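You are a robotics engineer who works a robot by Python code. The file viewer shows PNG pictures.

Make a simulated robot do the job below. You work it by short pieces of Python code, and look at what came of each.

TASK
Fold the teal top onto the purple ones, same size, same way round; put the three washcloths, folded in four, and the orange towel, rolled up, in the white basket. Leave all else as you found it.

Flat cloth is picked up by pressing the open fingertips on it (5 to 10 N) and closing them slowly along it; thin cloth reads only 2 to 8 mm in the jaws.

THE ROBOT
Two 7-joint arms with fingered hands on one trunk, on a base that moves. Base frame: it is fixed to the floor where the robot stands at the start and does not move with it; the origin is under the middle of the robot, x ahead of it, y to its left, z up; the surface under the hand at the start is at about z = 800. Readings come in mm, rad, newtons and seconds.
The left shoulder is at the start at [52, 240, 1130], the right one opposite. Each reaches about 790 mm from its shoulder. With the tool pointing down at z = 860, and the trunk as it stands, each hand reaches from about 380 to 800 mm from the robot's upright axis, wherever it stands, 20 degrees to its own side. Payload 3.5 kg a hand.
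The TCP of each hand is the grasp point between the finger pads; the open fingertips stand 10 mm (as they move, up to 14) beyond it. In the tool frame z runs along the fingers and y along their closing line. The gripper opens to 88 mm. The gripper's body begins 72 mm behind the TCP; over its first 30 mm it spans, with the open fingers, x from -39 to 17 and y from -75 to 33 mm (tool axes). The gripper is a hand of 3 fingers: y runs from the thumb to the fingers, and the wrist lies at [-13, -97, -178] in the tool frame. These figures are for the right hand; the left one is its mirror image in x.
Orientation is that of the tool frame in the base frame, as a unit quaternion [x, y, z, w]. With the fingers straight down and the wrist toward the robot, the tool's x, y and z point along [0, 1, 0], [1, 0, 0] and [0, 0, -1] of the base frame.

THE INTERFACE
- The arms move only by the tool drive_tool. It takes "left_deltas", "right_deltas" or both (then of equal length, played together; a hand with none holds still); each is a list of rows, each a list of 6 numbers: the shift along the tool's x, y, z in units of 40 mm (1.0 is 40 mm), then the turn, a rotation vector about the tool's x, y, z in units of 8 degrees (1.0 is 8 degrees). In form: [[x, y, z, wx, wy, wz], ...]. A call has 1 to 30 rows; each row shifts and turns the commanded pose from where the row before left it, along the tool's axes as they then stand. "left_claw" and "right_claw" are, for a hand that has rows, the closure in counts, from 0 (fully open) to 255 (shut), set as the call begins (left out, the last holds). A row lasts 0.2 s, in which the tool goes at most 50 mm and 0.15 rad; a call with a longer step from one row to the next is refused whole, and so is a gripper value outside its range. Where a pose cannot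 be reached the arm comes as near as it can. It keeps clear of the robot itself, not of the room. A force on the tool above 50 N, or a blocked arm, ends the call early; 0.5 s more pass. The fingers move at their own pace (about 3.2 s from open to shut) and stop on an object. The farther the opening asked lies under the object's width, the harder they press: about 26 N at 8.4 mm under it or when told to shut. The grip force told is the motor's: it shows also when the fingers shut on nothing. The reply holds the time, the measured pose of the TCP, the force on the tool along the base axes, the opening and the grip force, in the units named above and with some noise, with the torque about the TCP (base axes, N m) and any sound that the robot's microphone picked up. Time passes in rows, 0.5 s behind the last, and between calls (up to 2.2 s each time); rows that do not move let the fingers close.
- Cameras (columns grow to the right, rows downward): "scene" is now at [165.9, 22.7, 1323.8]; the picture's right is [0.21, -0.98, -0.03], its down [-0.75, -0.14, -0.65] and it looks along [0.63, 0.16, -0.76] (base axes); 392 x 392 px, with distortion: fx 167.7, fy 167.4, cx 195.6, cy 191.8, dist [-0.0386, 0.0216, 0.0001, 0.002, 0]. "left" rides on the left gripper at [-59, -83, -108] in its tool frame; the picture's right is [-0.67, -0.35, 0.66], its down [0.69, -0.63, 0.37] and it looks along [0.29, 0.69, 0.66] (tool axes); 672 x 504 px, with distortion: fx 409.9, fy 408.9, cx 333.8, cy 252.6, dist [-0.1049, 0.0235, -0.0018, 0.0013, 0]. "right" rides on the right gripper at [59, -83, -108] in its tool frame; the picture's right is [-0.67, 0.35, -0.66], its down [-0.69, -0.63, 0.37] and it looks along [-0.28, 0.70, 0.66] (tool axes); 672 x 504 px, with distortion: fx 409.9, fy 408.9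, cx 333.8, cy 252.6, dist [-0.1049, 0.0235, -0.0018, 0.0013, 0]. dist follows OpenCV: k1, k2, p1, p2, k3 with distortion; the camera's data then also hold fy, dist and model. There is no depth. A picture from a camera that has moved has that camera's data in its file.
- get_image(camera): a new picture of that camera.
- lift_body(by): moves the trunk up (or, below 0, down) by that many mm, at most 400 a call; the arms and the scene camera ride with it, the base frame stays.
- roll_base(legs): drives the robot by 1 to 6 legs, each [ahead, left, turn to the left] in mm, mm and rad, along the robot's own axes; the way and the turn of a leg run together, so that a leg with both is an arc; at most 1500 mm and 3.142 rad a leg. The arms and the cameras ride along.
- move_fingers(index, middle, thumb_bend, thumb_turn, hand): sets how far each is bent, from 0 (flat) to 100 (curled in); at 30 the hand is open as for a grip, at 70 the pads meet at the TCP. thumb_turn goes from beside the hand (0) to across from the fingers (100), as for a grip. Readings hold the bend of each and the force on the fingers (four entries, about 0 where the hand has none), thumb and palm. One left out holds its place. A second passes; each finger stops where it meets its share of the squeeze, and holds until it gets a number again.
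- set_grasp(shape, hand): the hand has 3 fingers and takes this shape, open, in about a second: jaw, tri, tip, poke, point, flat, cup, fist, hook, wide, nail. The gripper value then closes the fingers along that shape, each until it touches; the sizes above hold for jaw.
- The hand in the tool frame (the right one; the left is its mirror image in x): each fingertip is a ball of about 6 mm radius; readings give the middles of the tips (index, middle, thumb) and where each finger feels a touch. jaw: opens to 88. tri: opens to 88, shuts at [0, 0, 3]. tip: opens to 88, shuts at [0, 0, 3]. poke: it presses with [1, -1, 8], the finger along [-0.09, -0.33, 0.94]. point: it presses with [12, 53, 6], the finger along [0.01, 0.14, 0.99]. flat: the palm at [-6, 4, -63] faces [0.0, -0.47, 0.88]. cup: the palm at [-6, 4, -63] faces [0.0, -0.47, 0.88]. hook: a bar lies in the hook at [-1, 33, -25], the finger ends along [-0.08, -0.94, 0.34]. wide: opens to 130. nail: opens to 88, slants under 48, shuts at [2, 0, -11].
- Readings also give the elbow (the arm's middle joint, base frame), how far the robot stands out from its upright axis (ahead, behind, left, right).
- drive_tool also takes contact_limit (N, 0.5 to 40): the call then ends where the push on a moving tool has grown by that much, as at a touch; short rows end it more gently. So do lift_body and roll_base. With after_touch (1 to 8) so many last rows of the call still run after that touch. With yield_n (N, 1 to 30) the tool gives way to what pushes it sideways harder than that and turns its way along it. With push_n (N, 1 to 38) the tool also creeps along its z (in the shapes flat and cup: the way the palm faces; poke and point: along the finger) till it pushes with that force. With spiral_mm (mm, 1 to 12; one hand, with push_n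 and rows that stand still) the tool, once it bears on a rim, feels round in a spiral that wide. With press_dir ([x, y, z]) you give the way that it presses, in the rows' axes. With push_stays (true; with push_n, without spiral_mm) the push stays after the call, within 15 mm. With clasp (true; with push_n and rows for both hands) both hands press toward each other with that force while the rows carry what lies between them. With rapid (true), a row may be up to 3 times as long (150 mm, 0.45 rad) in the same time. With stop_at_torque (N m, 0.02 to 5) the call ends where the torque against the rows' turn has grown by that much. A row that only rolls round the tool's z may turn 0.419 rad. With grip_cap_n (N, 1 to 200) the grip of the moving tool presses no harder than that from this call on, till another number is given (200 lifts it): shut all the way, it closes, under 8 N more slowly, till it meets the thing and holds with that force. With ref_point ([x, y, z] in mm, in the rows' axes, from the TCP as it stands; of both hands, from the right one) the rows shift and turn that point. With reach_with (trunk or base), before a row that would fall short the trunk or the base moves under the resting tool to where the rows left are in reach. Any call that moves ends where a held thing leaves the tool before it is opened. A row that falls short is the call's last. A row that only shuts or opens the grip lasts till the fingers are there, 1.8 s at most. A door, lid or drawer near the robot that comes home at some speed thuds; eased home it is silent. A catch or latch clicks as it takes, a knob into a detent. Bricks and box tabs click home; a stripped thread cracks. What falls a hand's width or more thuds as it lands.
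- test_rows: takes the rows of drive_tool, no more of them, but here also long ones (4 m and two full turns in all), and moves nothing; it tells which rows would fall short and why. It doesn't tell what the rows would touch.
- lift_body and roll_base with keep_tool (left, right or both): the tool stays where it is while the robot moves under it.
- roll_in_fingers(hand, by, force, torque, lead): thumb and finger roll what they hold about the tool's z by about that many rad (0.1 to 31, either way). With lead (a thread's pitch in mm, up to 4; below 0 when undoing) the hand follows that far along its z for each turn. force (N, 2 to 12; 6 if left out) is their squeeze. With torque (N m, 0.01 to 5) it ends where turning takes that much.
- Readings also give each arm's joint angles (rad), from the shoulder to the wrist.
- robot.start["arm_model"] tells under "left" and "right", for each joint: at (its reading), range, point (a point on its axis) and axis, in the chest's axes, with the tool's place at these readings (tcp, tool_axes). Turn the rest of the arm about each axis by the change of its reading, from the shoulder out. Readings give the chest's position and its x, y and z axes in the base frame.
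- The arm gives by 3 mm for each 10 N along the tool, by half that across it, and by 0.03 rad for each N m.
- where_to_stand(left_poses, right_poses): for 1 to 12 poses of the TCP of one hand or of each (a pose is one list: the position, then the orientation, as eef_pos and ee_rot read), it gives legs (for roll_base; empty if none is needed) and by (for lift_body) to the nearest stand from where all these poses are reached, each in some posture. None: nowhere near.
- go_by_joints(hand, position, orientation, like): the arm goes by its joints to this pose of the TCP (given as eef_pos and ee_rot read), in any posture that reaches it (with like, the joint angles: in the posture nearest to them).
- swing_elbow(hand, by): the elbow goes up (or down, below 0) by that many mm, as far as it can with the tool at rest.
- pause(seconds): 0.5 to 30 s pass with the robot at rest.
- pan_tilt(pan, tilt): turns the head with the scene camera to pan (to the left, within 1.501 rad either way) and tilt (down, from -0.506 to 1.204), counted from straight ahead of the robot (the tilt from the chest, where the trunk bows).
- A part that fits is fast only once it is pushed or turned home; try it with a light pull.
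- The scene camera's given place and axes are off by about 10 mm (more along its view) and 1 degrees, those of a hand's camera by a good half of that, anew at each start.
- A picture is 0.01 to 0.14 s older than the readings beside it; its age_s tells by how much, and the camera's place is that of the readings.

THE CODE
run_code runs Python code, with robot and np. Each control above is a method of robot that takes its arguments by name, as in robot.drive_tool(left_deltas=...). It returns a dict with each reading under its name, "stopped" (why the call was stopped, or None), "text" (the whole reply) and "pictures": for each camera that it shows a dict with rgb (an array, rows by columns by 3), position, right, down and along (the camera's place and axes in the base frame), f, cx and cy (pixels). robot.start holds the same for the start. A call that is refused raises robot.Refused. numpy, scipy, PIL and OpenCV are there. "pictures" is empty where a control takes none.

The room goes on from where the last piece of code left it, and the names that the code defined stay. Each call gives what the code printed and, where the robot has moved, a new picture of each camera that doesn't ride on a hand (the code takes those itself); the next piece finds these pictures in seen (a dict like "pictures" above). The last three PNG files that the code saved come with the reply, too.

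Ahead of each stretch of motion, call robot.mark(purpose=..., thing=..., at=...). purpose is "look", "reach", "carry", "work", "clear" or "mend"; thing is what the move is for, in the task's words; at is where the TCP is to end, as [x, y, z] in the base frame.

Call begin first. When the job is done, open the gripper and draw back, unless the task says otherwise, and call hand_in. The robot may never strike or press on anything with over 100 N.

Request:
begin()

```text
The code runs in /workdir/runs/start0.
clock: 0.0
left_eef_pos: [393.2, 407.8, 952.3]
left_ee_rot: [0.708, 0.706, -0.001, 0.001]
left_contact_force: [0.0, 0.0, 0.0]
left_wrist_torque: [0.0, 0.0, 0.0]
left_grip_width: 87.5
left_grip_force: 0.0
left_shape: jaw
left_bend: [30.0, 30.0, 30.0, 97.0]
left_finger forces: [0.0, 0.0, 0.0, 0.0, 0.0, 0.0]
left_fingertips: [[-5.4, 48.5, 1.9], [9.3, 50.2, 3.4], [0.1, -49.6, 1.0]]
left_joint angles: [-0.276, 1.4, 0.503, 2.269, 1.562, -1.374, 0.976]
left_elbow: [36.0, 540.0, 1092.0]
right_eef_pos: [443.5, 41.4, 990.1]
right_ee_rot: [0.707, 0.707, -0.001, -0.001]
right_contact_force: [0.0, 0.0, 0.0]
right_wrist_torque: [0.0, 0.0, 0.0]
right_grip_width: 87.5
right_grip_force: 0.0
right_shape: jaw
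right_bend: [30.0, 30.0, 30.0, 97.0]
right_finger forces: [0.1, 0.0, 0.1, 0.1, 0.1, 0.0]
right_fingertips: [[5.2, 49.4, 2.2], [-8.8, 49.5, 3.0], [-0.3, -49.8, 1.5]]
right_joint angles: [2.133, 0.583, -1.665, 1.979, -2.365, 1.567, -1.663]
right_elbow: [354.0, -239.0, 1279.0]
trunk travel left (down, up): [-211.0, 243.0]
robot x, y, heading: [0.3, 1.9, -0.002]
stands out: [510.0, 230.0, 610.0, 310.0]
chest position: [20.1, 1.9, 1133.8]
chest axes: [[0.9873, -0.0003, -0.1588], [0.0, 1.0, -0.0017], [0.1588, 0.0017, 0.9873]]
head pan, tilt: [0.215, 0.709]
at 0 s; pictures: scene
```

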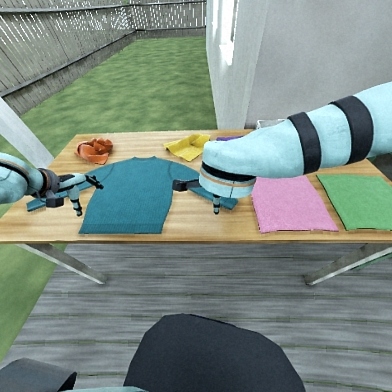

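```python
from PIL import Image
import numpy as np, cv2, json
print(robot.start.keys())
def save(p,name,s=1):
    im=Image.fromarray(np.asarray(p['rgb']).astype(np.uint8))
    if s!=1: im=im.resize((int(im.width*s),int(im.height*s)),Image.LANCZOS)
    im.save(name)
P={}
for c in ['scene','left','right']:
    r=robot.get_image(camera=c)
    P[c]=r['pictures'][c]
    print(c,{k:v for k,v in P[c].items() if k!='rgb'})
save(P['scene'],'scene.png',3);save(P['left'],'left.png',1.5);save(P['right'],'right.png',1.5)
print(robot.start['arm_model'])
print([m for m in dir(robot) if not m.startswith('_')])
```

```text
dict_keys(['stopped', 'text', 'clock', 'left_eef_pos', 'left_ee_rot', 'left_contact_force', 'left_wrist_torque', 'left_grip_width', 'left_grip_force', 'left_shape', 'left_bend', 'left_finger forces', 'left_fingertips', 'left_joint angles', 'left_elbow', 'right_eef_pos', 'right_ee_rot', 'right_contact_force', 'right_wrist_torque', 'right_grip_width', 'right_grip_force', 'right_shape', 'right_bend', 'right_finger forces', 'right_fingertips', 'right_joint angles', 'right_elbow', 'trunk travel left (down, up)', 'robot x, y, heading', 'stands out', 'chest position', 'chest axes', 'head pan, tilt', 'pictures', 'arm_model'])
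scene {'position': array([ 165.9,   22.7, 1323.8]), 'right': array([ 0.211 , -0.977 , -0.0323]), 'down': array([-0.7485, -0.1402, -0.6481]), 'along': array([ 0.6287,  0.1609, -0.7609]), 'f': 167.7, 'cx': 195.6, 'cy': 191.8, 'fy': 167.4, 'dist': array([-0.0386,  0.0216,  0.0001,  0.002 ,  0.    ]), 'model': 'radial', 'age_s': 0.13}
left {'position': array([ 309.7,  349. , 1060.2]), 'right': array([-0.3496, -0.6707, -0.6543]), 'down': array([-0.6278,  0.6861, -0.3677]), 'along': array([ 0.6955,  0.2822, -0.6608]), 'f': 409.9, 'cx': 333.8, 'cy': 252.6, 'fy': 408.9, 'dist': array([-0.1049,  0.0235, -0.0018,  0.0013,  0.    ]), 'model': 'radial', 'age_s': 0.125}
right {'position': array([ 360.6,  100.4, 1098.1]), 'right': array([ 0.3496, -0.669 ,  0.656 ]), 'down': array([-0.6299, -0.6861, -0.364 ]), 'along': array([ 0.6936, -0.286 , -0.6613]), 'f': 409.9, 'cx': 333.8, 'cy': 252.6, 'fy': 408.9, 'dist': array([-0.1049,  0.0235, -0.0018,  0.0013,  0.    ]), 'model': 'radial', 'age_s': 0.116}
{'left': {'at': [-0.27524, 1.39906, 0.50248, 2.26875, 1.56259, -1.37427, 0.97581], 'range': [[-1.15192, 2.96706], [-0.40143, 2.56563], [-2.56563, 2.56563], [0.03491, 2.51327], [-2.86234, 2.86234], [-2.86234, 2.86234], [-3.00197, 3.00197]], 'point': [[36.9, 171.1, 1.1], [31.5, 238.3, 2.0], [20.4, 326.8, -11.9], [22.1, 538.0, -37.4], [111.6, 516.0, -11.0], [269.9, 417.0, 43.0], [309.7, 417.0, 5.0]], 'axis': [[0.001, -0.9548, -0.2971], [0.963, 0.081, -0.2571], [0.1234, -0.9805, 0.1532], [0.2537, -0.1181, -0.96], [-0.8143, 0.5096, -0.2779], [-0.8575, -0.4839, -0.1745], [-0.7232, -0.0009, 0.6906]], 'slides': [False, False, False, False, False, False, False], 'tcp': [394.3, 404.6, -116.8], 'tool_axes': [[0.0011, 1.0, 0.0025], [0.9868, -0.0015, 0.162], [0.162, 0.0023, -0.9868]]}, 'right': {'at': [2.13227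, 0.58242, -1.66417, 1.97885, -2.36544, 1.56765, -1.66382], 'range': [[-1.15192, 2.96706], [-0.40143, 2.56563], [-2.56563, 2.56563], [0.03491, 2.51327], [-2.86234, 2.86234], [-2.86234, 2.86234], [-3.00197, 3.00197]], 'point': [[37.0, -174.9, 0.6], [53.8, -233.3, 29.7], [127.1, -243.8, 81.4], [306.4, -241.3, 195.9], [325.7, -151.0, 169.8], [313.9, 24.7, 87.3], [353.6, 24.8, 49.3]], 'axis': [[-0.0005, -0.9558, 0.2939], [0.5345, -0.2487, -0.8078], [0.8116, -0.1159, 0.5727], [-0.5101, 0.3373, 0.7912], [-0.0606, 0.9035, -0.4243], [-0.2355, 0.0831, -0.9683], [0.722, 0.003, -0.6919]], 'slides': [False, False, False, False, False, False, False], 'tcp': [438.0, 38.0, -72.6], 'tool_axes': [[-0.0013, 1.0, 0.003], [0.9871, 0.0008, 0.1602], [0.1602, 0.0032, -0.9871]]}}
['Refused', 'start']
at 0 s; pictures: scene.png, left.png, right.png
```

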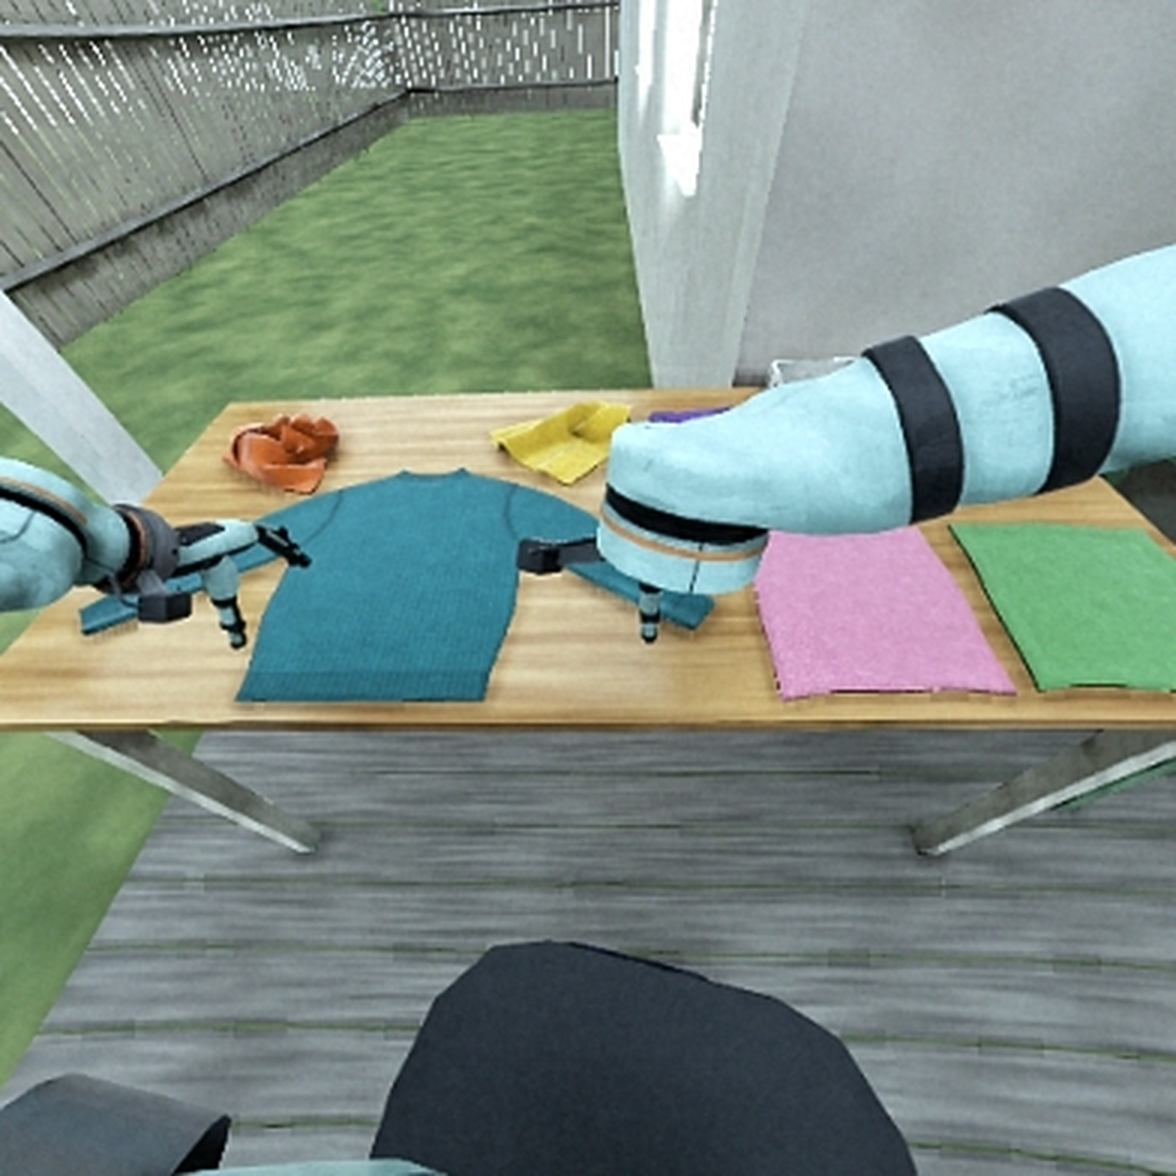

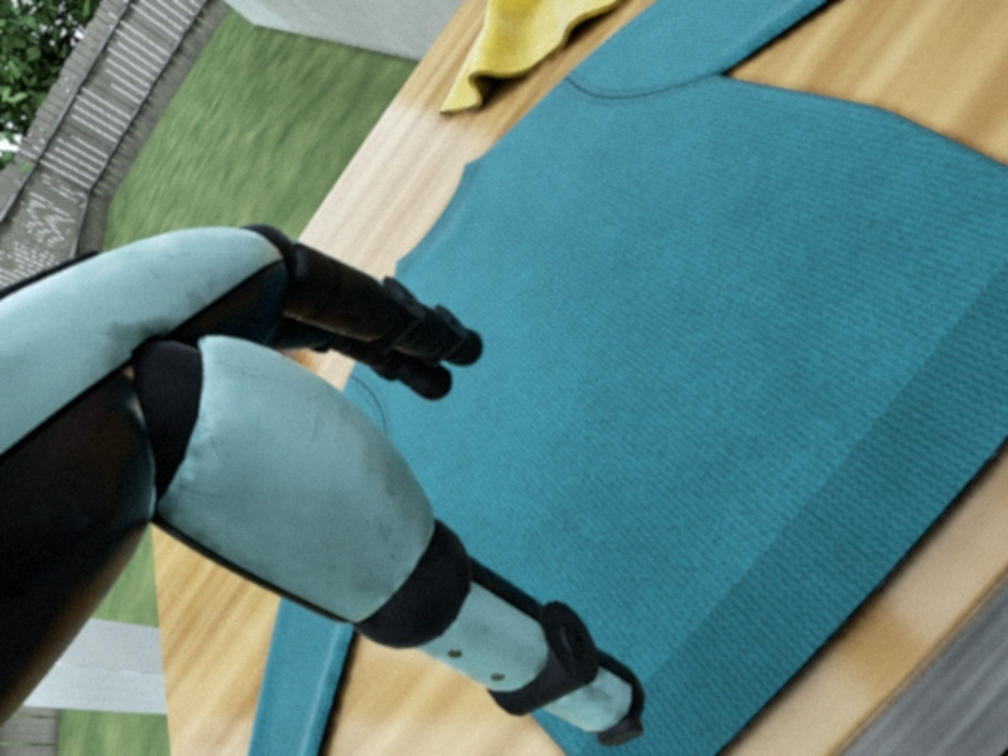

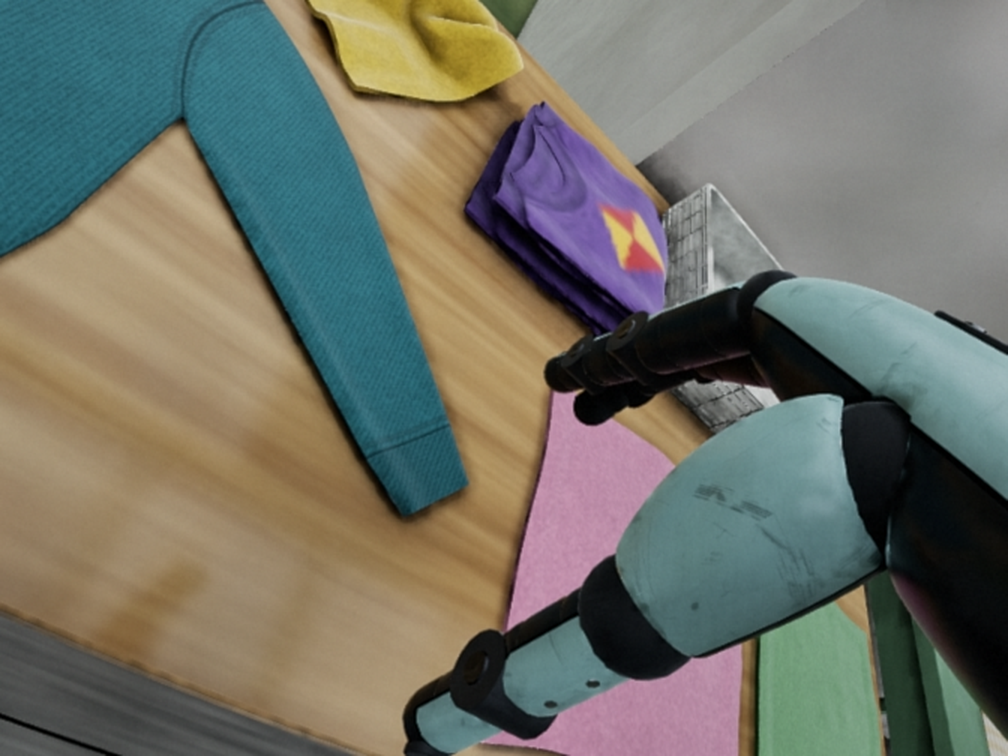

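```python
lib = r'''
import numpy as np, cv2
from PIL import Image, ImageDraw
from scipy.spatial.transform import Rotation as Rot
def save(p,name,s=1):
    a=p['rgb'] if isinstance(p,dict) else p
    im=Image.fromarray(np.asarray(a).astype(np.uint8))
    if s!=1: im=im.resize((int(im.width*s),int(im.height*s)),Image.LANCZOS)
    im.save(name)
def Kof(p): return np.array([[p['f'],0,p['cx']],[0,p['fy'],p['cy']],[0,0,1.]])
def Rof(p): return np.array([p['right'],p['down'],p['along']],float)
def ray(p,uv):
    uv=np.array(uv,float).reshape(-1,1,2)
    n=cv2.undistortPointsIter(uv,Kof(p),np.array(p['dist'],float),None,None,(3,50,1e-9)).reshape(-1,2)
    d=np.c_[n,np.ones(len(n))]@Rof(p)
    return d/np.linalg.norm(d,axis=1,keepdims=True)
def bp(p,uv,z=800):
    d=ray(p,uv); o=np.array(p['position'],float)
    t=(z-o[2])/d[:,2]
    return (o+d*t[:,None]).squeeze()
def proj(p,X):
    X=np.array(X,float).reshape(-1,3)
    c=(X-np.array(p['position']))@Rof(p).T
    z=np.where(c[:,2]>1,c[:,2],np.nan)
    x=c[:,0]/z;y=c[:,1]/z
    k1,k2,p1,p2,k3=p['dist']
    r2=x*x+y*y
    f=1+k1*r2+k2*r2*r2+k3*r2**3
    xd=x*f+2*p1*x*y+p2*(r2+2*x*x); yd=y*f+p1*(r2+2*y*y)+2*p2*x*y
    u=xd*p['f']+p['cx'];v=yd*p['fy']+p['cy']
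    bad=~(r2<3.2)
    u[bad]=-1e4;v[bad]=-1e4
    return np.c_[u,v]
def tri(ps,uvs):
    A=np.zeros((3,3));b=np.zeros(3);L=[]
    for p,uv in zip(ps,uvs):
        d=ray(p,uv)[0];o=np.array(p['position'],float)
        M=np.eye(3)-np.outer(d,d);A+=M;b+=M@o;L.append((M,o))
    X=np.linalg.solve(A,b)
    return X,[float(np.linalg.norm(M@(X-o))) for M,o in L]
def top(p,xr,yr,z=800,s=1.0,grid=50,name=None,F=None,marks=None):
    # image up = +x, left = +y ; F: optional (origin xy, angle) frame
    H=int((xr[1]-xr[0])*s);W=int((yr[1]-yr[0])*s)
    xs=xr[1]-(np.arange(H)+.5)/s; ys=yr[1]-(np.arange(W)+.5)/s
    Y,X=np.meshgrid(ys,xs)
    if F is not None:
        o,a=F;c,sn=np.cos(a),np.sin(a)
        X,Y=o[0]+c*X-sn*Y,o[1]+sn*X+c*Y
    uv=proj(p,np.c_[X.ravel(),Y.ravel(),np.full(X.size,z)]).astype(np.float32)
    img=cv2.remap(np.asarray(p['rgb']).astype(np.uint8),uv[:,0].reshape(H,W),uv[:,1].reshape(H,W),cv2.INTER_CUBIC)
    im=Image.fromarray(img);d=ImageDraw.Draw(im,'RGBA')
    if grid:
        for x in range(int(np.ceil(xr[0]/grid)*grid),int(xr[1])+1,grid):
            v=(xr[1]-x)*s;d.line([(0,v),(W,v)],fill=(255,255,255,70 if x%(2*grid) else 120));d.text((2,v-11),str(x),fill=(255,0,0,255))
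        for y in range(int(np.ceil(yr[0]/grid)*grid),int(yr[1])+1,grid):
            u=(yr[1]-y)*s;d.line([(u,0),(u,H)],fill=(255,255,255,70 if y%(2*grid) else 120));d.text((u+2,2),str(y),fill=(255,0,0,255))
    if marks is not None:
        for m in marks:
            u=(yr[1]-m[1])*s;v=(xr[1]-m[0])*s;d.ellipse([u-3,v-3,u+3,v+3],outline=(255,0,0,255))
    if name: im.save(name)
    return im
'''
open('lib.py','w').write(lib); exec(lib)
P0=dict(P)
top(P['scene'],(200,1200),(-900,900),s=0.8,name='a.png')
top(P['right'],(300,1100),(-700,400),s=1.1,name='b.png')
top(P['left'],(300,1100),(-100,900),s=1.1,name='c.png')
```

```text
at 0 s; pictures: a.png, b.png, c.png
```

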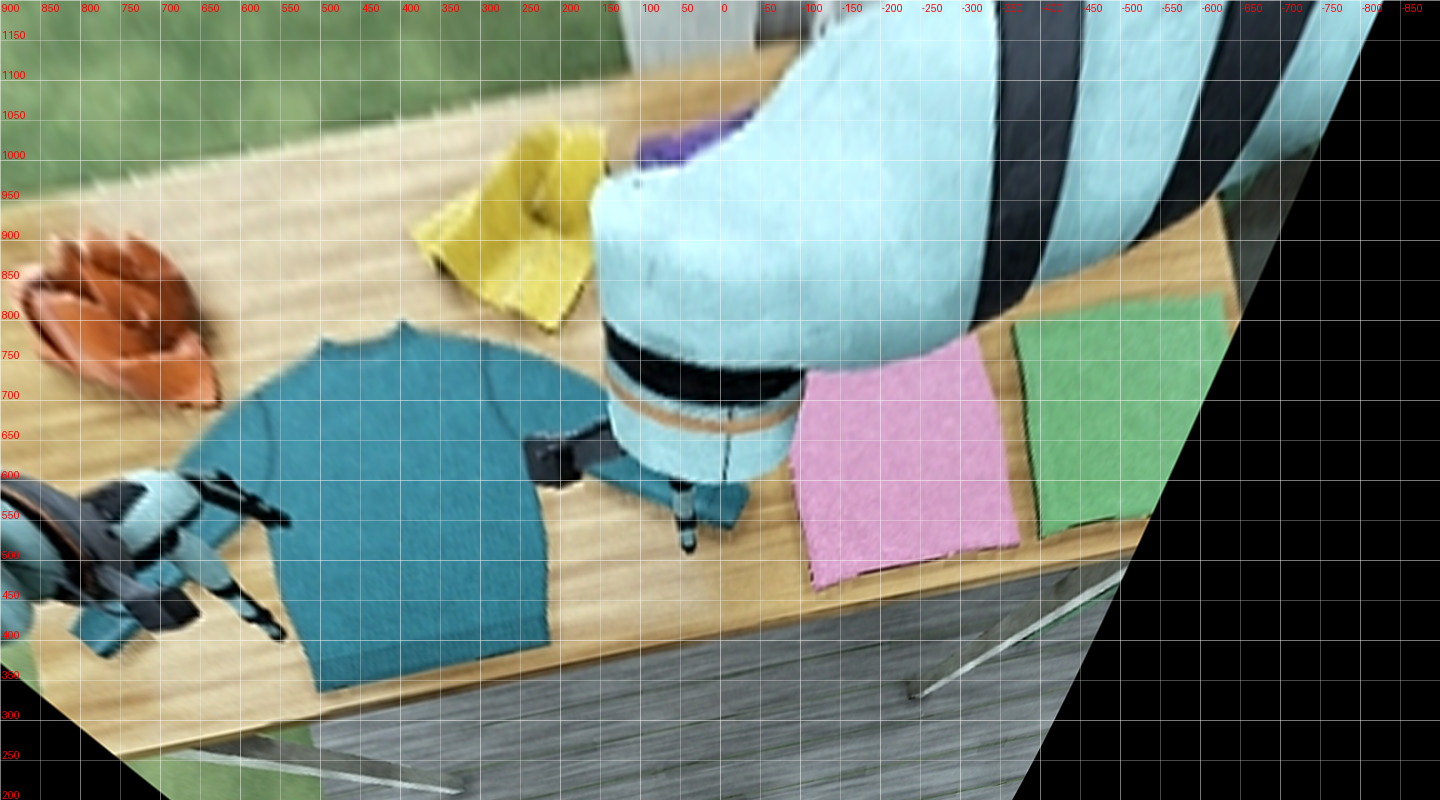

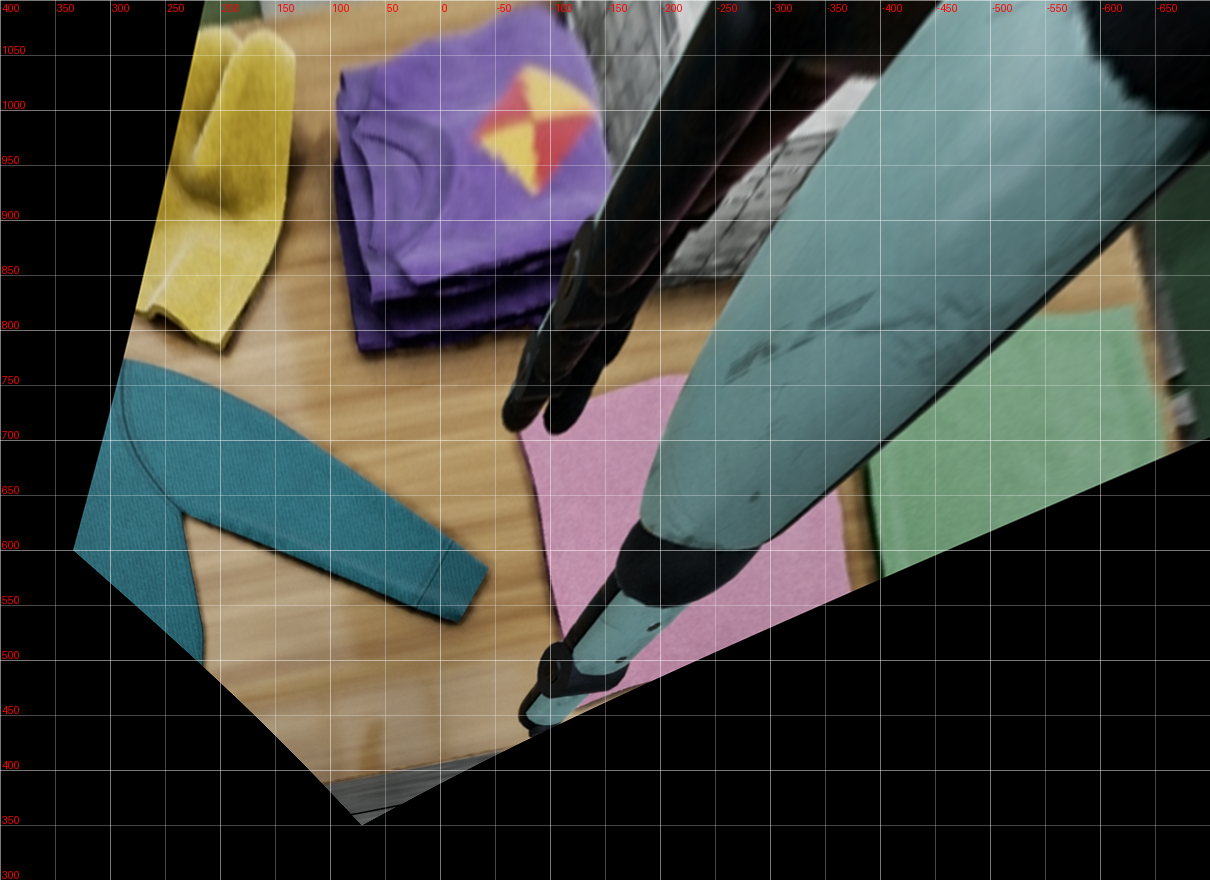

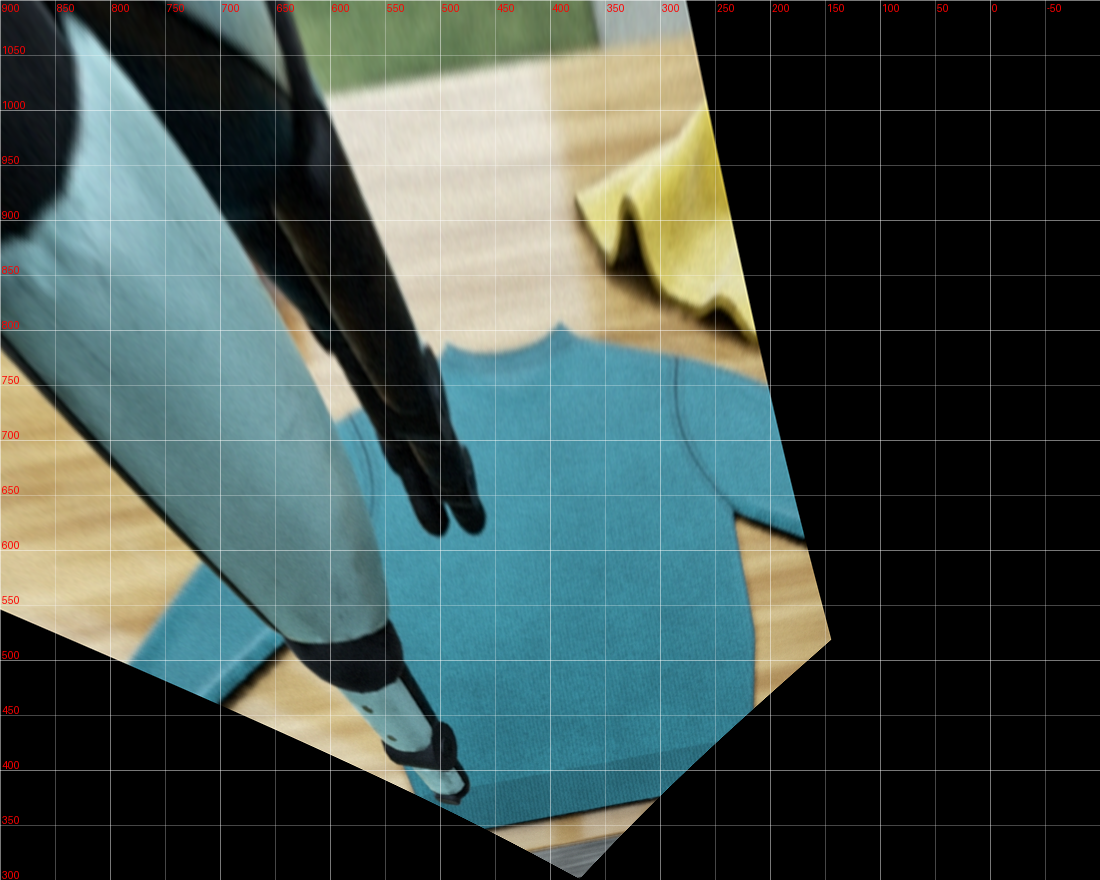

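```python
import time, os
print(os.cpu_count())
# table front edge from scene and hand cameras
s=P0['scene']
pts=bp(s,[(5,241),(100,241),(200,240.7),(300,240.3),(385,239.8)],800);print(pts)
k=np.polyfit(pts[:,1],pts[:,0],1);print(k,np.arctan(-k[0]))
A=0.2
F=((0,0),A)
top(P0['scene'],(300,1200),(-900,900),s=0.8,name='a.png',F=F)
top(P0['right'],(600,1100),(-500,100),z=845,s=2,name='b.png',F=F)
im=Image.fromarray(P0['right']['rgb']).crop((280,40,540,300)).resize((1040,1040),Image.LANCZOS);im.save('c.png')
print(bp(s,[(183,314),(150,340),(270,340)],200),bp(s,[(183,314)],400),bp(s,[(183,314)],600))
print(bp(s,[(104,283),(309,284)],0))
```

```text
2
[[ 257.92724387  736.73570479  800.        ]
 [ 324.45885659  406.36980149  800.        ]
 [ 394.27821      74.59452152  800.        ]
 [ 458.31238924 -243.88395057  800.        ]
 [ 512.74735026 -503.28300438  800.        ]]
[-2.05545635e-01  4.08888014e+02] 0.20272217031434195
[[ 218.27959376  143.03509478  200.        ]
 [  77.6165057   280.76537363  200.        ]
 [ 207.81820051 -310.95506847  200.        ]] [208.95772265 121.61934558 400.        ] [199.63585154 100.20359637 600.        ]
[[ 281.19745909  776.47257396    0.        ]
 [ 576.31404187 -654.77559839    0.        ]]
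at 0 s; pictures: a.png, b.png, c.png
```

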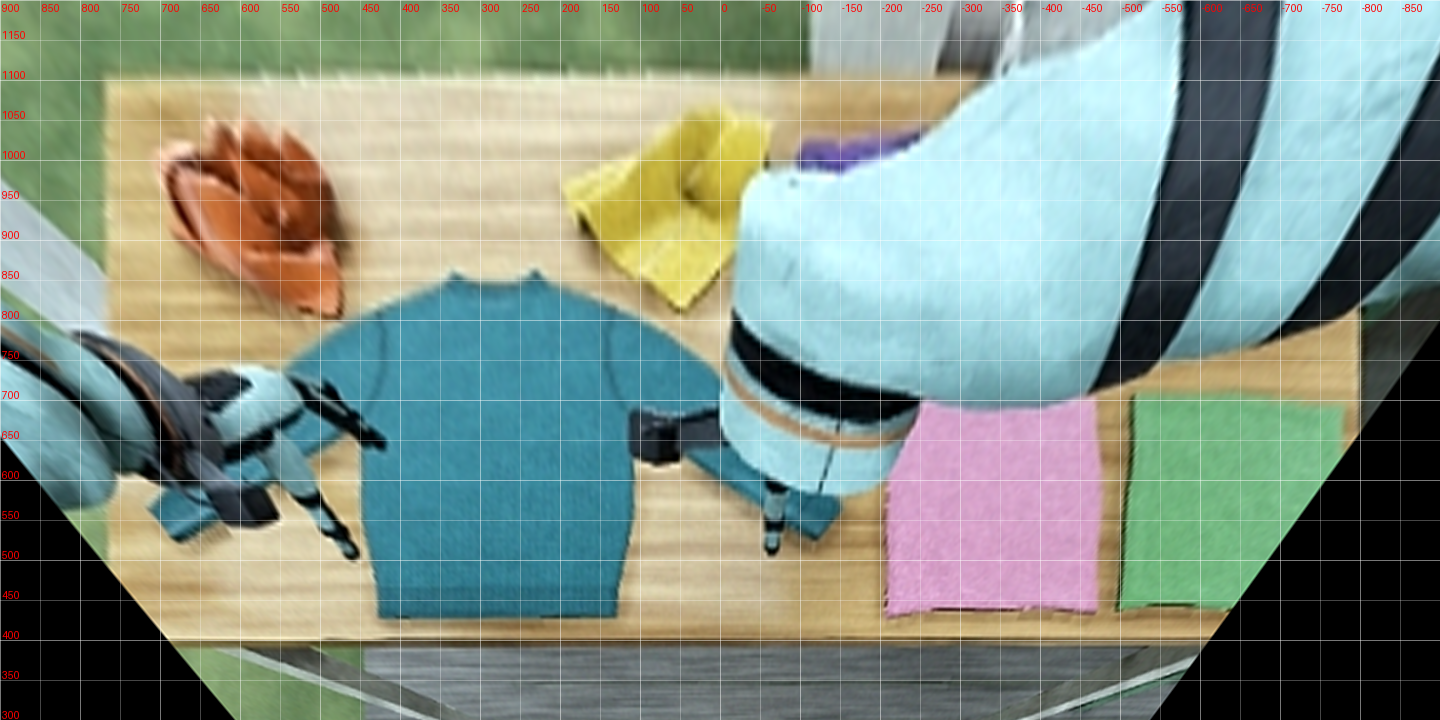

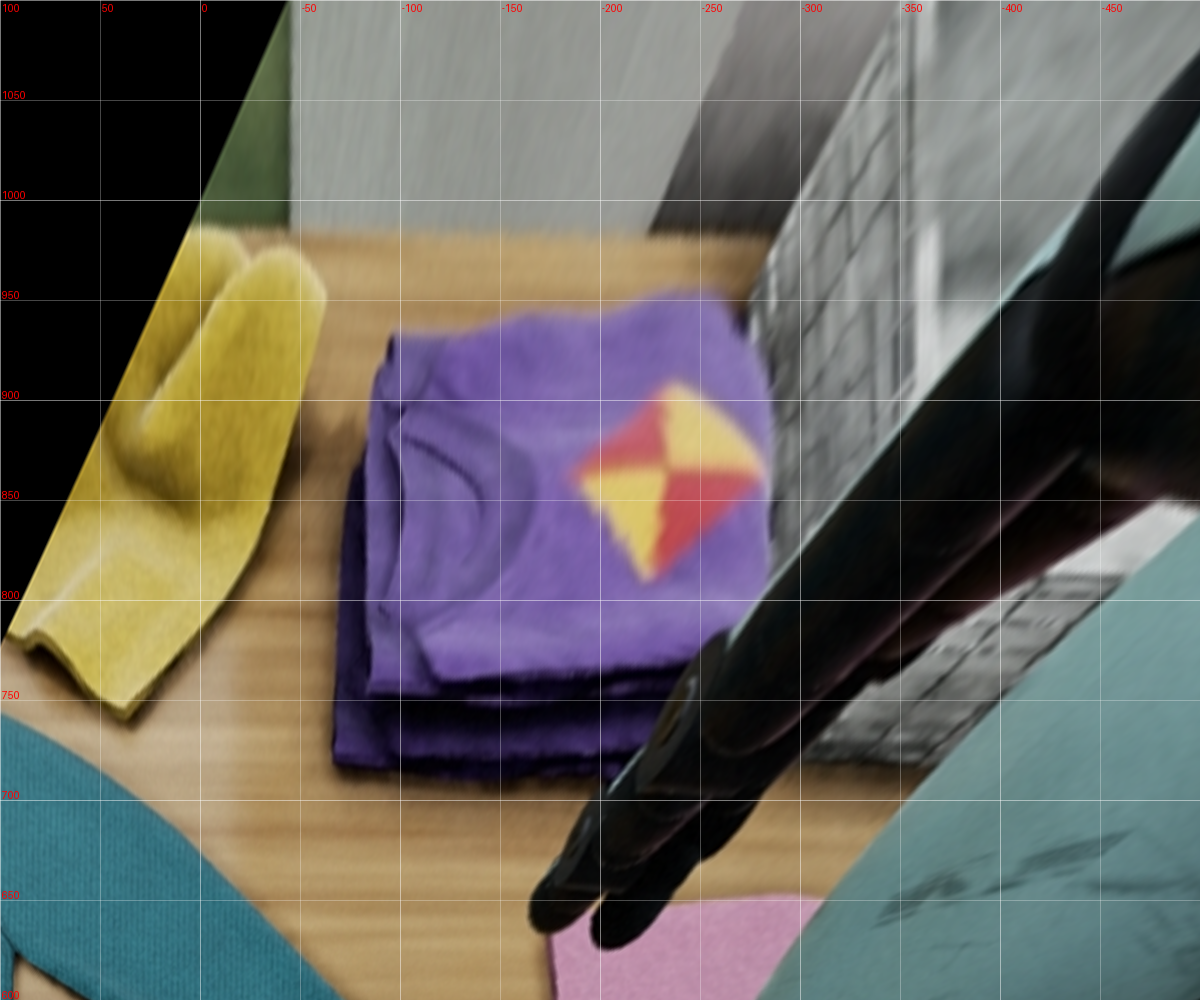

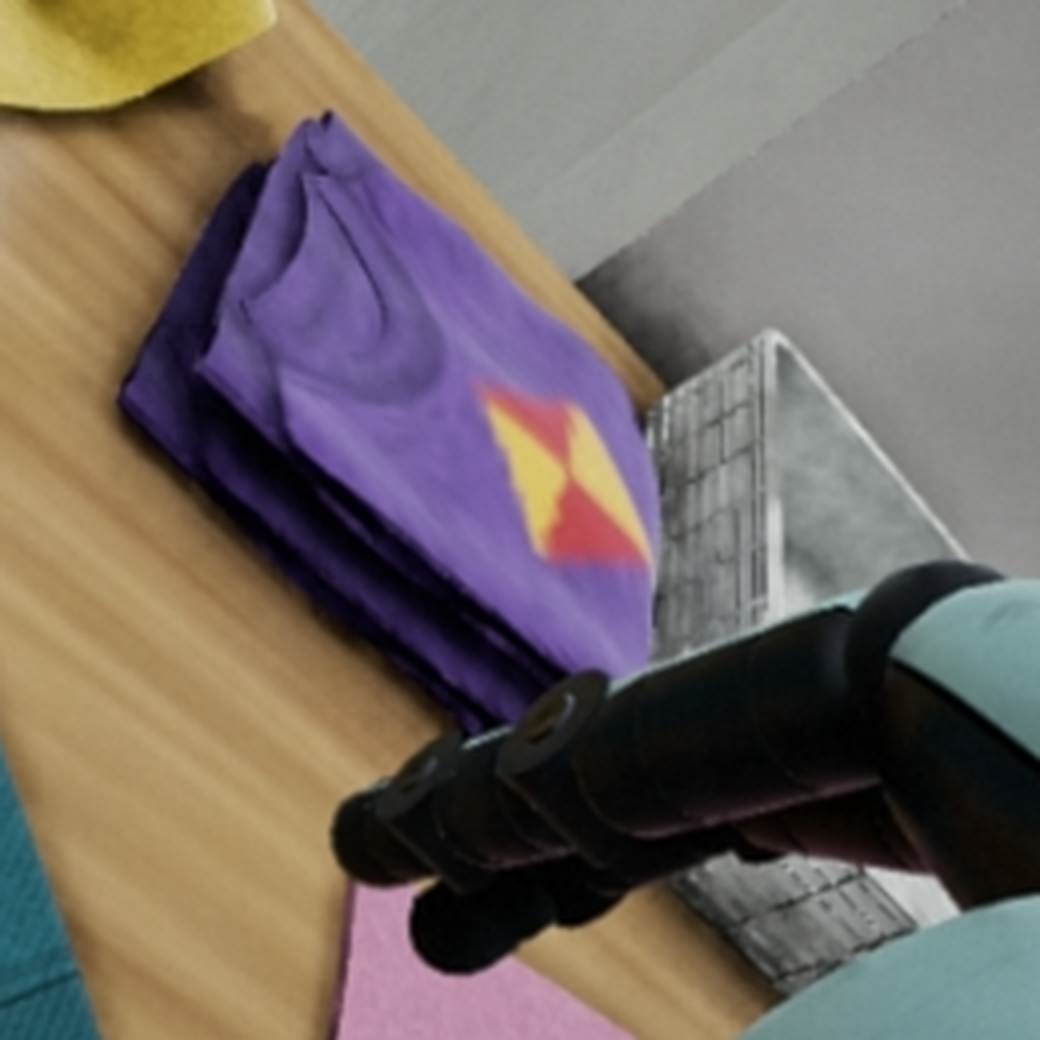

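```python
lib2 = r'''
from scipy.optimize import least_squares
from scipy.spatial.transform import Slerp
A=0.2027
F=((0,0),A)
RT=Rot.from_euler('z',A).as_matrix()
def T2B(p): return np.asarray(p,float)@RT.T
def B2T(p): return np.asarray(p,float)@RT
R0=np.array([[0,1,0],[1,0,0],[0,0,-1.]]).T
def ori(yaw,pitch=0,roll=0):
    """tool orientation in the TABLE frame. yaw: direction (deg) thumb->fingers; pitch>0: fingertips point toward that direction (wrist lower); roll about tool y"""
    return Rot.from_euler('z',yaw,degrees=True).as_matrix()@R0@Rot.from_euler('x',-pitch,degrees=True).as_matrix()@Rot.from_euler('y',roll,degrees=True).as_matrix()
def rotw(axis,deg): 
    a=np.array(axis,float);return Rot.from_rotvec(a/np.linalg.norm(a)*np.radians(deg)).as_matrix()
AM=robot.start['arm_model']
def fk(h,q,full=False):
    m=AM[h];R=np.eye(3);t=np.zeros(3);pts=[]
    for i in range(7):
        a=np.array(m['axis'][i]);a=a/np.linalg.norm(a);p=np.array(m['point'][i])
        pts.append(R@p+t)
        Ri=cv2.Rodrigues(a*(q[i]-m['at'][i]))[0]
        t=R@(p-Ri@p)+t;R=R@Ri
    P=R@np.array(m['tcp'])+t;Rt=R@np.array(m['tool_axes']).T
    return (P,Rt,np.array(pts)) if full else (P,Rt)
def chest_T(st=None,stand=None):
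    """chest pose in table frame; stand=(X,Y,heading deg) moves it to another stand"""
    st=st or S
    c=np.array(st['chest position']);Rc=np.array(st['chest axes']).T
    if stand is None: return B2T(c),RT.T@Rc
    x,y,hd=st['robot x, y, heading'];Rb=Rot.from_euler('z',hd).as_matrix()
    cl=Rb.T@(c-[x,y,0]);Rl=Rb.T@Rc
    Rn=Rot.from_euler('z',stand[2],degrees=True).as_matrix()
    return Rn@cl+[stand[0],stand[1],stand[3] if len(stand)>3 else 0],Rn@Rl
def ik(h,p,R,q0,ch,w=1.0):
    c,Rc=ch;pc=Rc.T@(np.array(p,float)-c);Rr=Rc.T@R
    lo,hi=np.array(AM[h]['range']).T;q0=np.clip(np.array(q0,float),lo+.03,hi-.03)
    def f(q):
        P,Rt=fk(h,q)
        return np.r_[P-pc,200*Rot.from_matrix(Rt@Rr.T).as_rotvec(),w*(q-q0)]
    s=least_squares(f,q0,bounds=(lo+.02,hi-.02),max_nfev=60)
    P,Rt,pts=fk(h,s.x,True)
    return s.x,np.linalg.norm(s.fun[:6]),pts@Rc.T+c
S=robot.start
LOG=[]
def upd(r):
    global S
    if 'left_eef_pos' in r: S=r
    return r
def pose(h,st=None):
    st=st or S
    return B2T(st[h+'_eef_pos']),RT.T@Rot.from_quat(st[h+'_ee_rot']).as_matrix()
def stand():
    x,y,hd=S['robot x, y, heading'];p=B2T([x,y,0]);return np.array([p[0],p[1],np.degrees(hd-A)])
def ang(Ra,Rb): return np.linalg.norm(Rot.from_matrix(Ra.T@Rb).as_rotvec())
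def rep(r=None,hands=('left','right')):
    r=r or S
    print('t',r['clock'],'stopped:',r['stopped'],'stand',stand().round(1),'chest z',r['chest position'][2])
    for h in hands:
        p,R=pose(h,r)
        print(' ',h,'p',p.round(1),'y',R[:,1].round(2),'z',R[:,2].round(2),'F',B2T(r[h+'_contact_force']).round(1),'w',r[h+'_grip_width'],'gf',r[h+'_grip_force'],'ff',r[h+'_finger forces'],'elb',B2T(r[h+'_elbow']).round(0))
        print('     q',r[h+'_joint angles'])
    extra=[l for l in r['text'].split('\n') if not any(l.startswith(k) for k in ('left_','right_','clock','trunk travel','robot x','stands out','chest ','head pan'))]
    if extra: print('  |',' | '.join(extra))
def rows_from(start,poses):
    p,R=start;out=[]
    for P,Rn in poses:
        d=R.T@(np.array(P,float)-p)/40;w=Rot.from_matrix(R.T@Rn).as_rotvec()/np.radians(8)
        out.append([float(v) for v in np.r_[d,w]]);p,R=np.array(P,float),Rn
    return out
def lerp(a,b,t):
    return (np.array(a[0],float)*(1-t)+np.array(b[0],float)*t, a[1]@Rot.from_rotvec(Rot.from_matrix(a[1].T@b[1]).as_rotvec()*t).as_matrix())
def dense(paths,step=35,rstep=0.13):
    """paths: {hand:[pose0,pose1,...]} of equal length; returns synchronised rows of poses"""
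    hs=list(paths);n=len(paths[hs[0]]);out={h:[] for h in hs}
    steps=step if isinstance(step,(list,tuple)) else [step]*(n-1)
    for i in range(n-1):
        k=1
        for h in hs:
            a,b=paths[h][i],paths[h][i+1]
            k=max(k,int(np.ceil(np.linalg.norm(np.array(b[0],float)-a[0])/steps[i]-1e-6)),int(np.ceil(ang(a[1],b[1])/rstep-1e-6)))
        for h in hs:
            out[h]+=[lerp(paths[h][i],paths[h][i+1],(j+1)/k) for j in range(k)]
    return out
def smooth(paths,step=35,rstep=0.13,rad=2):
    """as dense, but with the corners rounded and eased ends"""
    d=dense(paths,[s/4 for s in step] if isinstance(step,(list,tuple)) else step/4,rstep/4);out={}
    for h in d:
        L=[paths[h][0]]+d[h];m=4*rad
        L=[L[0]]*m+L+[L[-1]]*m
        n=len(L)-m;idx=np.linspace(0,n-1,int(np.ceil((n-1)/4))+1)[1:].round().astype(int)
        out[h]=[(np.mean([L[j][0] for j in range(i,i+m+1)],axis=0),Rot.from_matrix([L[j][1] for j in range(i,i+m+1)]).mean().as_matrix()) for i in idx]
    return out
def test(d,starts=None):
    kw={h+'_deltas':rows_from(pose(h),d[h]) for h in d}
    r=robot.test_rows(**kw);return r['text']
def play(d,claw=None,quiet=False,starts=None,**kw):
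    hs=list(d);n=len(d[hs[0]]);rows={h:rows_from((starts or {}).get(h) or pose(h),d[h]) for h in hs}
    nch=int(np.ceil(n/30));sz=int(np.ceil(n/nch))
    for i in range(0,n,sz):
        a={h+'_deltas':rows[h][i:i+sz] for h in hs}
        if claw is not None and i==0:
            for h in hs:
                c=claw.get(h) if isinstance(claw,dict) else claw
                if c is not None: a[h+'_claw']=int(c)
        r=upd(robot.drive_tool(**a,**kw));LOG.append((a,kw,r['text']))
        if r['stopped']: break
    if not quiet: rep(r,hs)
    return r
def go(way,step=35,claw=None,sm=True,rad=2,rstep=0.13,**kw):
    paths={h:[pose(h)]+[(np.array(p,float),R) for p,R in way[h]] for h in way}
    d=smooth(paths,step,rstep,rad) if sm else dense(paths,step,rstep)
    return play(d,claw,**kw)
def hold(hs,n,claw=None,quiet=False,**kw):
    a={h+'_deltas':[[0]*6]*n for h in hs}
    if claw is not None:
        for h in hs:
            c=claw.get(h) if isinstance(claw,dict) else claw
            if c is not None:a[h+'_claw']=int(c)
    r=upd(robot.drive_tool(**a,**kw));LOG.append((a,kw,r['text']))
    if not quiet: rep(r,hs)
    return r
def mark(purpose,thing,at): robot.mark(purpose=purpose,thing=thing,at=[float(round(v,1)) for v in T2B(at)])
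PICS={}
def pic(c,key=None):
    p=dict(robot.get_image(camera=c)['pictures'][c])
    for k in ('position','right','down','along'): p[k]=B2T(p[k])
    if key: PICS[key]=p
    return p
def toT(p):
    p=dict(p)
    for k in ('position','right','down','along'): p[k]=B2T(p[k])
    return p
def leg_to(X,Y,hd):
    s=stand();a=np.radians(s[2]);d=np.array([X-s[0],Y-s[1]]);dl=np.array([[np.cos(a),np.sin(a)],[-np.sin(a),np.cos(a)]])@d
    th=np.radians(hd)-a
    if abs(th)>1e-4:
        V=np.array([[np.sin(th),-(1-np.cos(th))],[1-np.cos(th),np.sin(th)]])/th;dl=np.linalg.solve(V,dl)
    return [float(dl[0]),float(dl[1]),float(th)]
'''
open('lib2.py','w').write(lib2); exec(lib2)
for c in P0: PICS['0'+c]=toT(P0[c])
rep()
print(ori(0,30)[:,2])
qL=np.array(S['left_joint angles']);qR0=np.array(S['right_joint angles'])
# mirror check
for sg in ([1,1,1,1,1,1,1],[1,1,-1,1,-1,1,-1],[1,1,-1,1,-1,-1,-1],[1,1,1,1,1,-1,1],[1,1,-1,1,1,1,1]):
    p,R=fk('right',qL*np.array(sg));print(sg,p.round(0),R[:,1].round(2),R[:,2].round(2))
print(fk('left',qL))
t0=time.time()
for Xr in (60,100,140):
  ch=chest_T(stand=(Xr,281,0))
  for nm,p,R in [('sh',(800,420,805),ori(-90)),('sh-60',(800,420,805),ori(-60)),('sh rel',(800,335,830),ori(-90,-40)),('hem other',(445,140,805),ori(-90)),('hem other rel',(445,230,830),ori(-90,25)),('hem same',(445,420,805),ori(-90)),('cuff',(555,685,805),ori(-40))]:
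    q,e,pts=ik('left',p,R,qL,ch);print(Xr,nm,round(e,1),q.round(2),pts[3].round(0))
print(time.time()-t0)
```

```text
t 0.0 stopped: None stand [  0.7   1.8 -11.7] chest z 1133.8
  left p [467.2 320.3 952.3] y [ 0.98 -0.2   0.  ] z [-0. -0. -1.] F [0. 0. 0.] w 87.5 gf 0.0 ff [0.0, 0.0, 0.0, 0.0, 0.0, 0.0] elb [ 144.  522. 1092.]
     q [-0.276, 1.4, 0.503, 2.269, 1.562, -1.374, 0.976]
  right p [442.8 -48.7 990.1] y [ 0.98 -0.2  -0.  ] z [-0.  0. -1.] F [0. 0. 0.] w 87.5 gf 0.0 ff [0.1, 0.0, 0.1, 0.1, 0.1, 0.0] elb [ 299. -305. 1279.]
     q [2.133, 0.583, -1.665, 1.979, -2.365, 1.567, -1.663]
[ 0.5        0.        -0.8660254]
[1, 1, 1, 1, 1, 1, 1] [ 395. -408. -118.] [0.99 0.   0.16] [ 0.16 -0.   -0.99]
[1, 1, -1, 1, -1, 1, -1] [ 326. -296.  -57.] [ 0.95 -0.3   0.06] [0.16 0.65 0.74]
[1, 1, -1, 1, -1, -1, -1] [ 145. -220. -320.] [-0.83 -0.12 -0.55] [ 0.06  0.95 -0.3 ]
[1, 1, 1, 1, 1, -1, 1] [ 304. -439.  241.] [ 0.5  -0.8   0.33] [-0.02  0.37  0.93]
[1, 1, -1, 1, 1, 1, 1] [ 141. -333. -390.] [ 0.67  0.18 -0.72] [-0.74  0.06 -0.67]
(array([ 394.28259057,  404.70105449, -116.68613173]), array([[ 0.00102858,  0.98677271,  0.16216659],
       [ 0.99999656, -0.00161536,  0.00343979],
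       [ 0.00364359,  0.16216501, -0.98676932]]))
60 sh 74.2 [ 1.45  0.35 -1.22  0.2   2.49 -1.25 -1.32] [ 431.  512. 1067.]
60 sh-60 40.8 [ 1.42  0.33 -1.01  0.2   2.15 -1.02 -0.92] [ 430.  510. 1062.]
60 sh rel 91.3 [ 1.6   0.09 -1.22  0.2   1.75 -1.31 -0.82] [ 422.  423. 1090.]
60 hem other 0.0 [ 0.81  0.01 -0.74  1.57  1.28 -1.66  0.04] [315. 471. 897.]
60 hem other rel 0.0 [ 0.49  0.24 -0.48  1.86  1.59 -1.45 -0.39] [247. 565. 856.]
60 hem same 0.0 [ 0.44  0.65 -0.36  2.01  1.8  -1.8  -0.23] [237. 681. 900.]
60 cuff 0.0 [ 0.34  0.88  0.06  1.55  1.7  -1.49 -0.25] [204. 745. 945.]
100 sh 46.0 [ 1.44  0.35 -1.14  0.2   2.45 -1.37 -1.27] [ 471.  514. 1065.]
100 sh-60 11.9 [ 1.4   0.32 -0.78  0.2   1.97 -1.16 -0.87] [ 469.  512. 1061.]
100 sh rel 64.4 [ 1.59  0.06 -1.08  0.2   1.65 -1.44 -0.75] [ 460.  417. 1090.]
100 hem other 0.0 [ 0.74  0.03 -0.81  1.71  1.24 -1.69  0.15] [340. 480. 884.]
100 hem other rel 0.0 [ 0.41  0.29 -0.55  2.    1.53 -1.41 -0.33] [264. 580. 850.]
100 hem same 0.0 [ 0.35  0.7  -0.38  2.16  1.76 -1.75 -0.19] [250. 698. 901.]
100 cuff 0.0 [ 0.18  0.93  0.1   1.7   1.72 -1.44 -0.23] [203. 760. 951.]
140 sh 18.4 [ 1.42  0.35 -1.03  0.2   2.4  -1.49 -1.21] [ 510.  515. 1063.]
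140 sh-60 0.1 [ 1.11  0.34 -0.24  0.74  1.43 -1.43 -0.52] [479. 554. 993.]
140 sh rel 38.0 [ 1.59  0.04 -1.13  0.2   1.74 -1.54 -0.67] [ 498.  411. 1089.]
140 hem other 0.0 [ 0.68  0.04 -0.89  1.83  1.19 -1.72  0.25] [363. 485. 873.]
140 hem other rel 0.0 [ 0.33  0.33 -0.62  2.13  1.45 -1.36 -0.28] [280. 594. 846.]
140 hem same 0.0 [ 0.27  0.77 -0.42  2.29  1.7  -1.67 -0.16] [265. 717. 909.]
140 cuff 0.0 [ 0.02  0.96  0.17  1.83  1.74 -1.39 -0.22] [203. 768. 957.]
1.4846880435943604
at 0 s; pictures: none, as the robot has not moved
```

```python
def bpose(p,R): return [float(v) for v in np.r_[T2B(p),Rot.from_matrix(RT@R).as_quat()]]
def mir(p,R,Yc):
    M=np.diag([1,-1,1.]);return np.array([p[0],2*Yc-p[1],p[2]]),M@R@np.diag([-1,1,1.])
PL=[('cuff',(555,685,808),ori(-52)),('across',(545,54,880),ori(-60)),('fin',(450,295,830),ori(-20)),('fin0',(450,295,830),ori(0)),('hem',(445,425,808),ori(-90)),('hemrel',(445,330,830),ori(-90,-40)),('collar',(835,350,815),ori(-25)),('collarend',(440,350,840),ori(-25)),('collarend-p',(440,350,840),ori(-25,30))]
for Xr in (80,120):
  ch=chest_T(stand=(Xr,281,0))
  for nm,p,R in PL:
    q,e,pts=ik('left',p,R,qL,ch,w=0.3);print(Xr,nm,round(e,1),q.round(2),pts[3].round(0))
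r=robot.where_to_stand(left_poses=[bpose(p,R) for n,p,R in PL],right_poses=[bpose(*mir(p,R,281)) for n,p,R in PL]);print(r['text'])
r=robot.where_to_stand(left_poses=[bpose((1000,600,810),ori(0))]);print(r['text'])
print(leg_to(110,281,0))
```

```text
80 cuff 0.0 [ 0.35  1.17 -0.23  1.53  2.01 -1.26 -0.54] [ 220.  787. 1012.]
80 across 0.0 [ 1.46  0.03 -1.13  1.21  1.28 -1.21  0.74] [ 430.  421. 1050.]
80 fin 0.0 [ 0.77  0.49 -1.01  2.26  0.95 -2.08  1.75] [338. 610. 913.]
80 fin0 0.1 [ 0.62  0.26 -0.93  2.2   0.94 -2.53  2.09] [298. 554. 870.]
80 hem 0.0 [ 0.61  1.01 -0.72  2.1   1.78 -1.29 -0.3 ] [281. 748. 985.]
80 hemrel 0.0 [ 1.16  0.47 -1.12  1.88  1.9  -2.23  0.74] [417. 573. 997.]
80 collar 26.8 [ 1.5   0.18 -1.38  0.2   1.9  -0.69 -0.03] [ 445.  459. 1065.]
80 collarend 0.0 [ 0.61  0.64 -0.84  2.41  0.98 -1.99  1.5 ] [297. 661. 910.]
80 collarend-p 0.0 [-0.07  0.39 -0.63  2.45  0.09 -1.07  0.67] [ 92. 619. 847.]
120 cuff 0.0 [ 0.16  1.01  0.07  1.68  1.92 -1.47 -0.44] [219. 773. 969.]
120 across 0.0 [ 1.47  0.07 -1.21  1.38  1.25 -1.25  0.93] [ 474.  430. 1053.]
120 fin 0.0 [ 0.39  0.22 -0.85  2.35  0.74 -2.26  1.45] [272. 556. 842.]
120 fin0 0.0 [ 0.26  0.   -0.85  2.28  0.46 -2.42  1.61] [226. 494. 831.]
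120 hem 0.0 [ 0.54  1.08 -0.74  2.24  1.69 -1.22 -0.24] [301. 762. 992.]
120 hemrel 142.8 [-1.13  2.55  1.12  2.39  1.64 -0.74  0.19] [ 373.  703. 1249.]
120 collar 0.0 [ 1.42  0.27 -1.04  0.44  1.47 -0.86  0.2 ] [ 487.  492. 1055.]
120 collarend 0.0 [ 0.05 -0.   -0.54  2.49  0.65 -2.18  0.8 ] [169. 504. 827.]
120 collarend-p 0.6 [-0.67 -0.38 -0.43  2.49  0.61 -1.03 -0.61] [  8. 385. 913.]
legs: None
by: None
legs: [[225.0, 375.0, 0.0]]
by: -100.0
[80.36558857611651, 289.4129678256149, 0.2047]
at 0 s; pictures: scene
```

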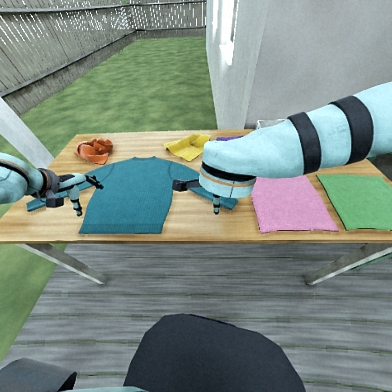

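```python
mark('reach','teal top',(555,685,900))
r=upd(robot.roll_base(legs=[leg_to(100,281,0)]));rep(r)
r=upd(robot.pan_tilt(pan=0.0,tilt=0.75))
print(r['stands out'])
p=pic('scene','1scene');pl=pic('left','1left');pr=pic('right','1right')
top(p,(300,1200),(-700,900),s=0.9,name='a.png')
save(pl,'b.png',1.5);save(pr,'c.png',1.5)
```

```text
t 2.5 stopped: None stand [ 99.2 284.   -0.3] chest z 1133.8
  left p [492.8 690.6 951.6] y [ 1. -0. -0.] z [-0.   -0.01 -1.  ] F [-1.  -0.6  1. ] w 87.5 gf 0.1 ff [0.0, 0.0, 0.1, 0.0, 0.1, 0.0] elb [ 135.  822. 1092.]
     q [-0.276, 1.4, 0.503, 2.267, 1.566, -1.374, 0.974]
  right p [542.7 324.6 990. ] y [ 1. -0. -0.] z [-0. -0. -1.] F [-1.8  0.4  0.3] w 87.8 gf 0.1 ff [0.0, 0.1, 0.0, 0.1, 0.0, 0.0] elb [ 453.   43. 1279.]
     q [2.133, 0.579, -1.663, 1.976, -2.363, 1.569, -1.665]
[510.0, 260.0, 610.0, 310.0]
at 4 s; pictures: scene, a.png, b.png, c.png
```

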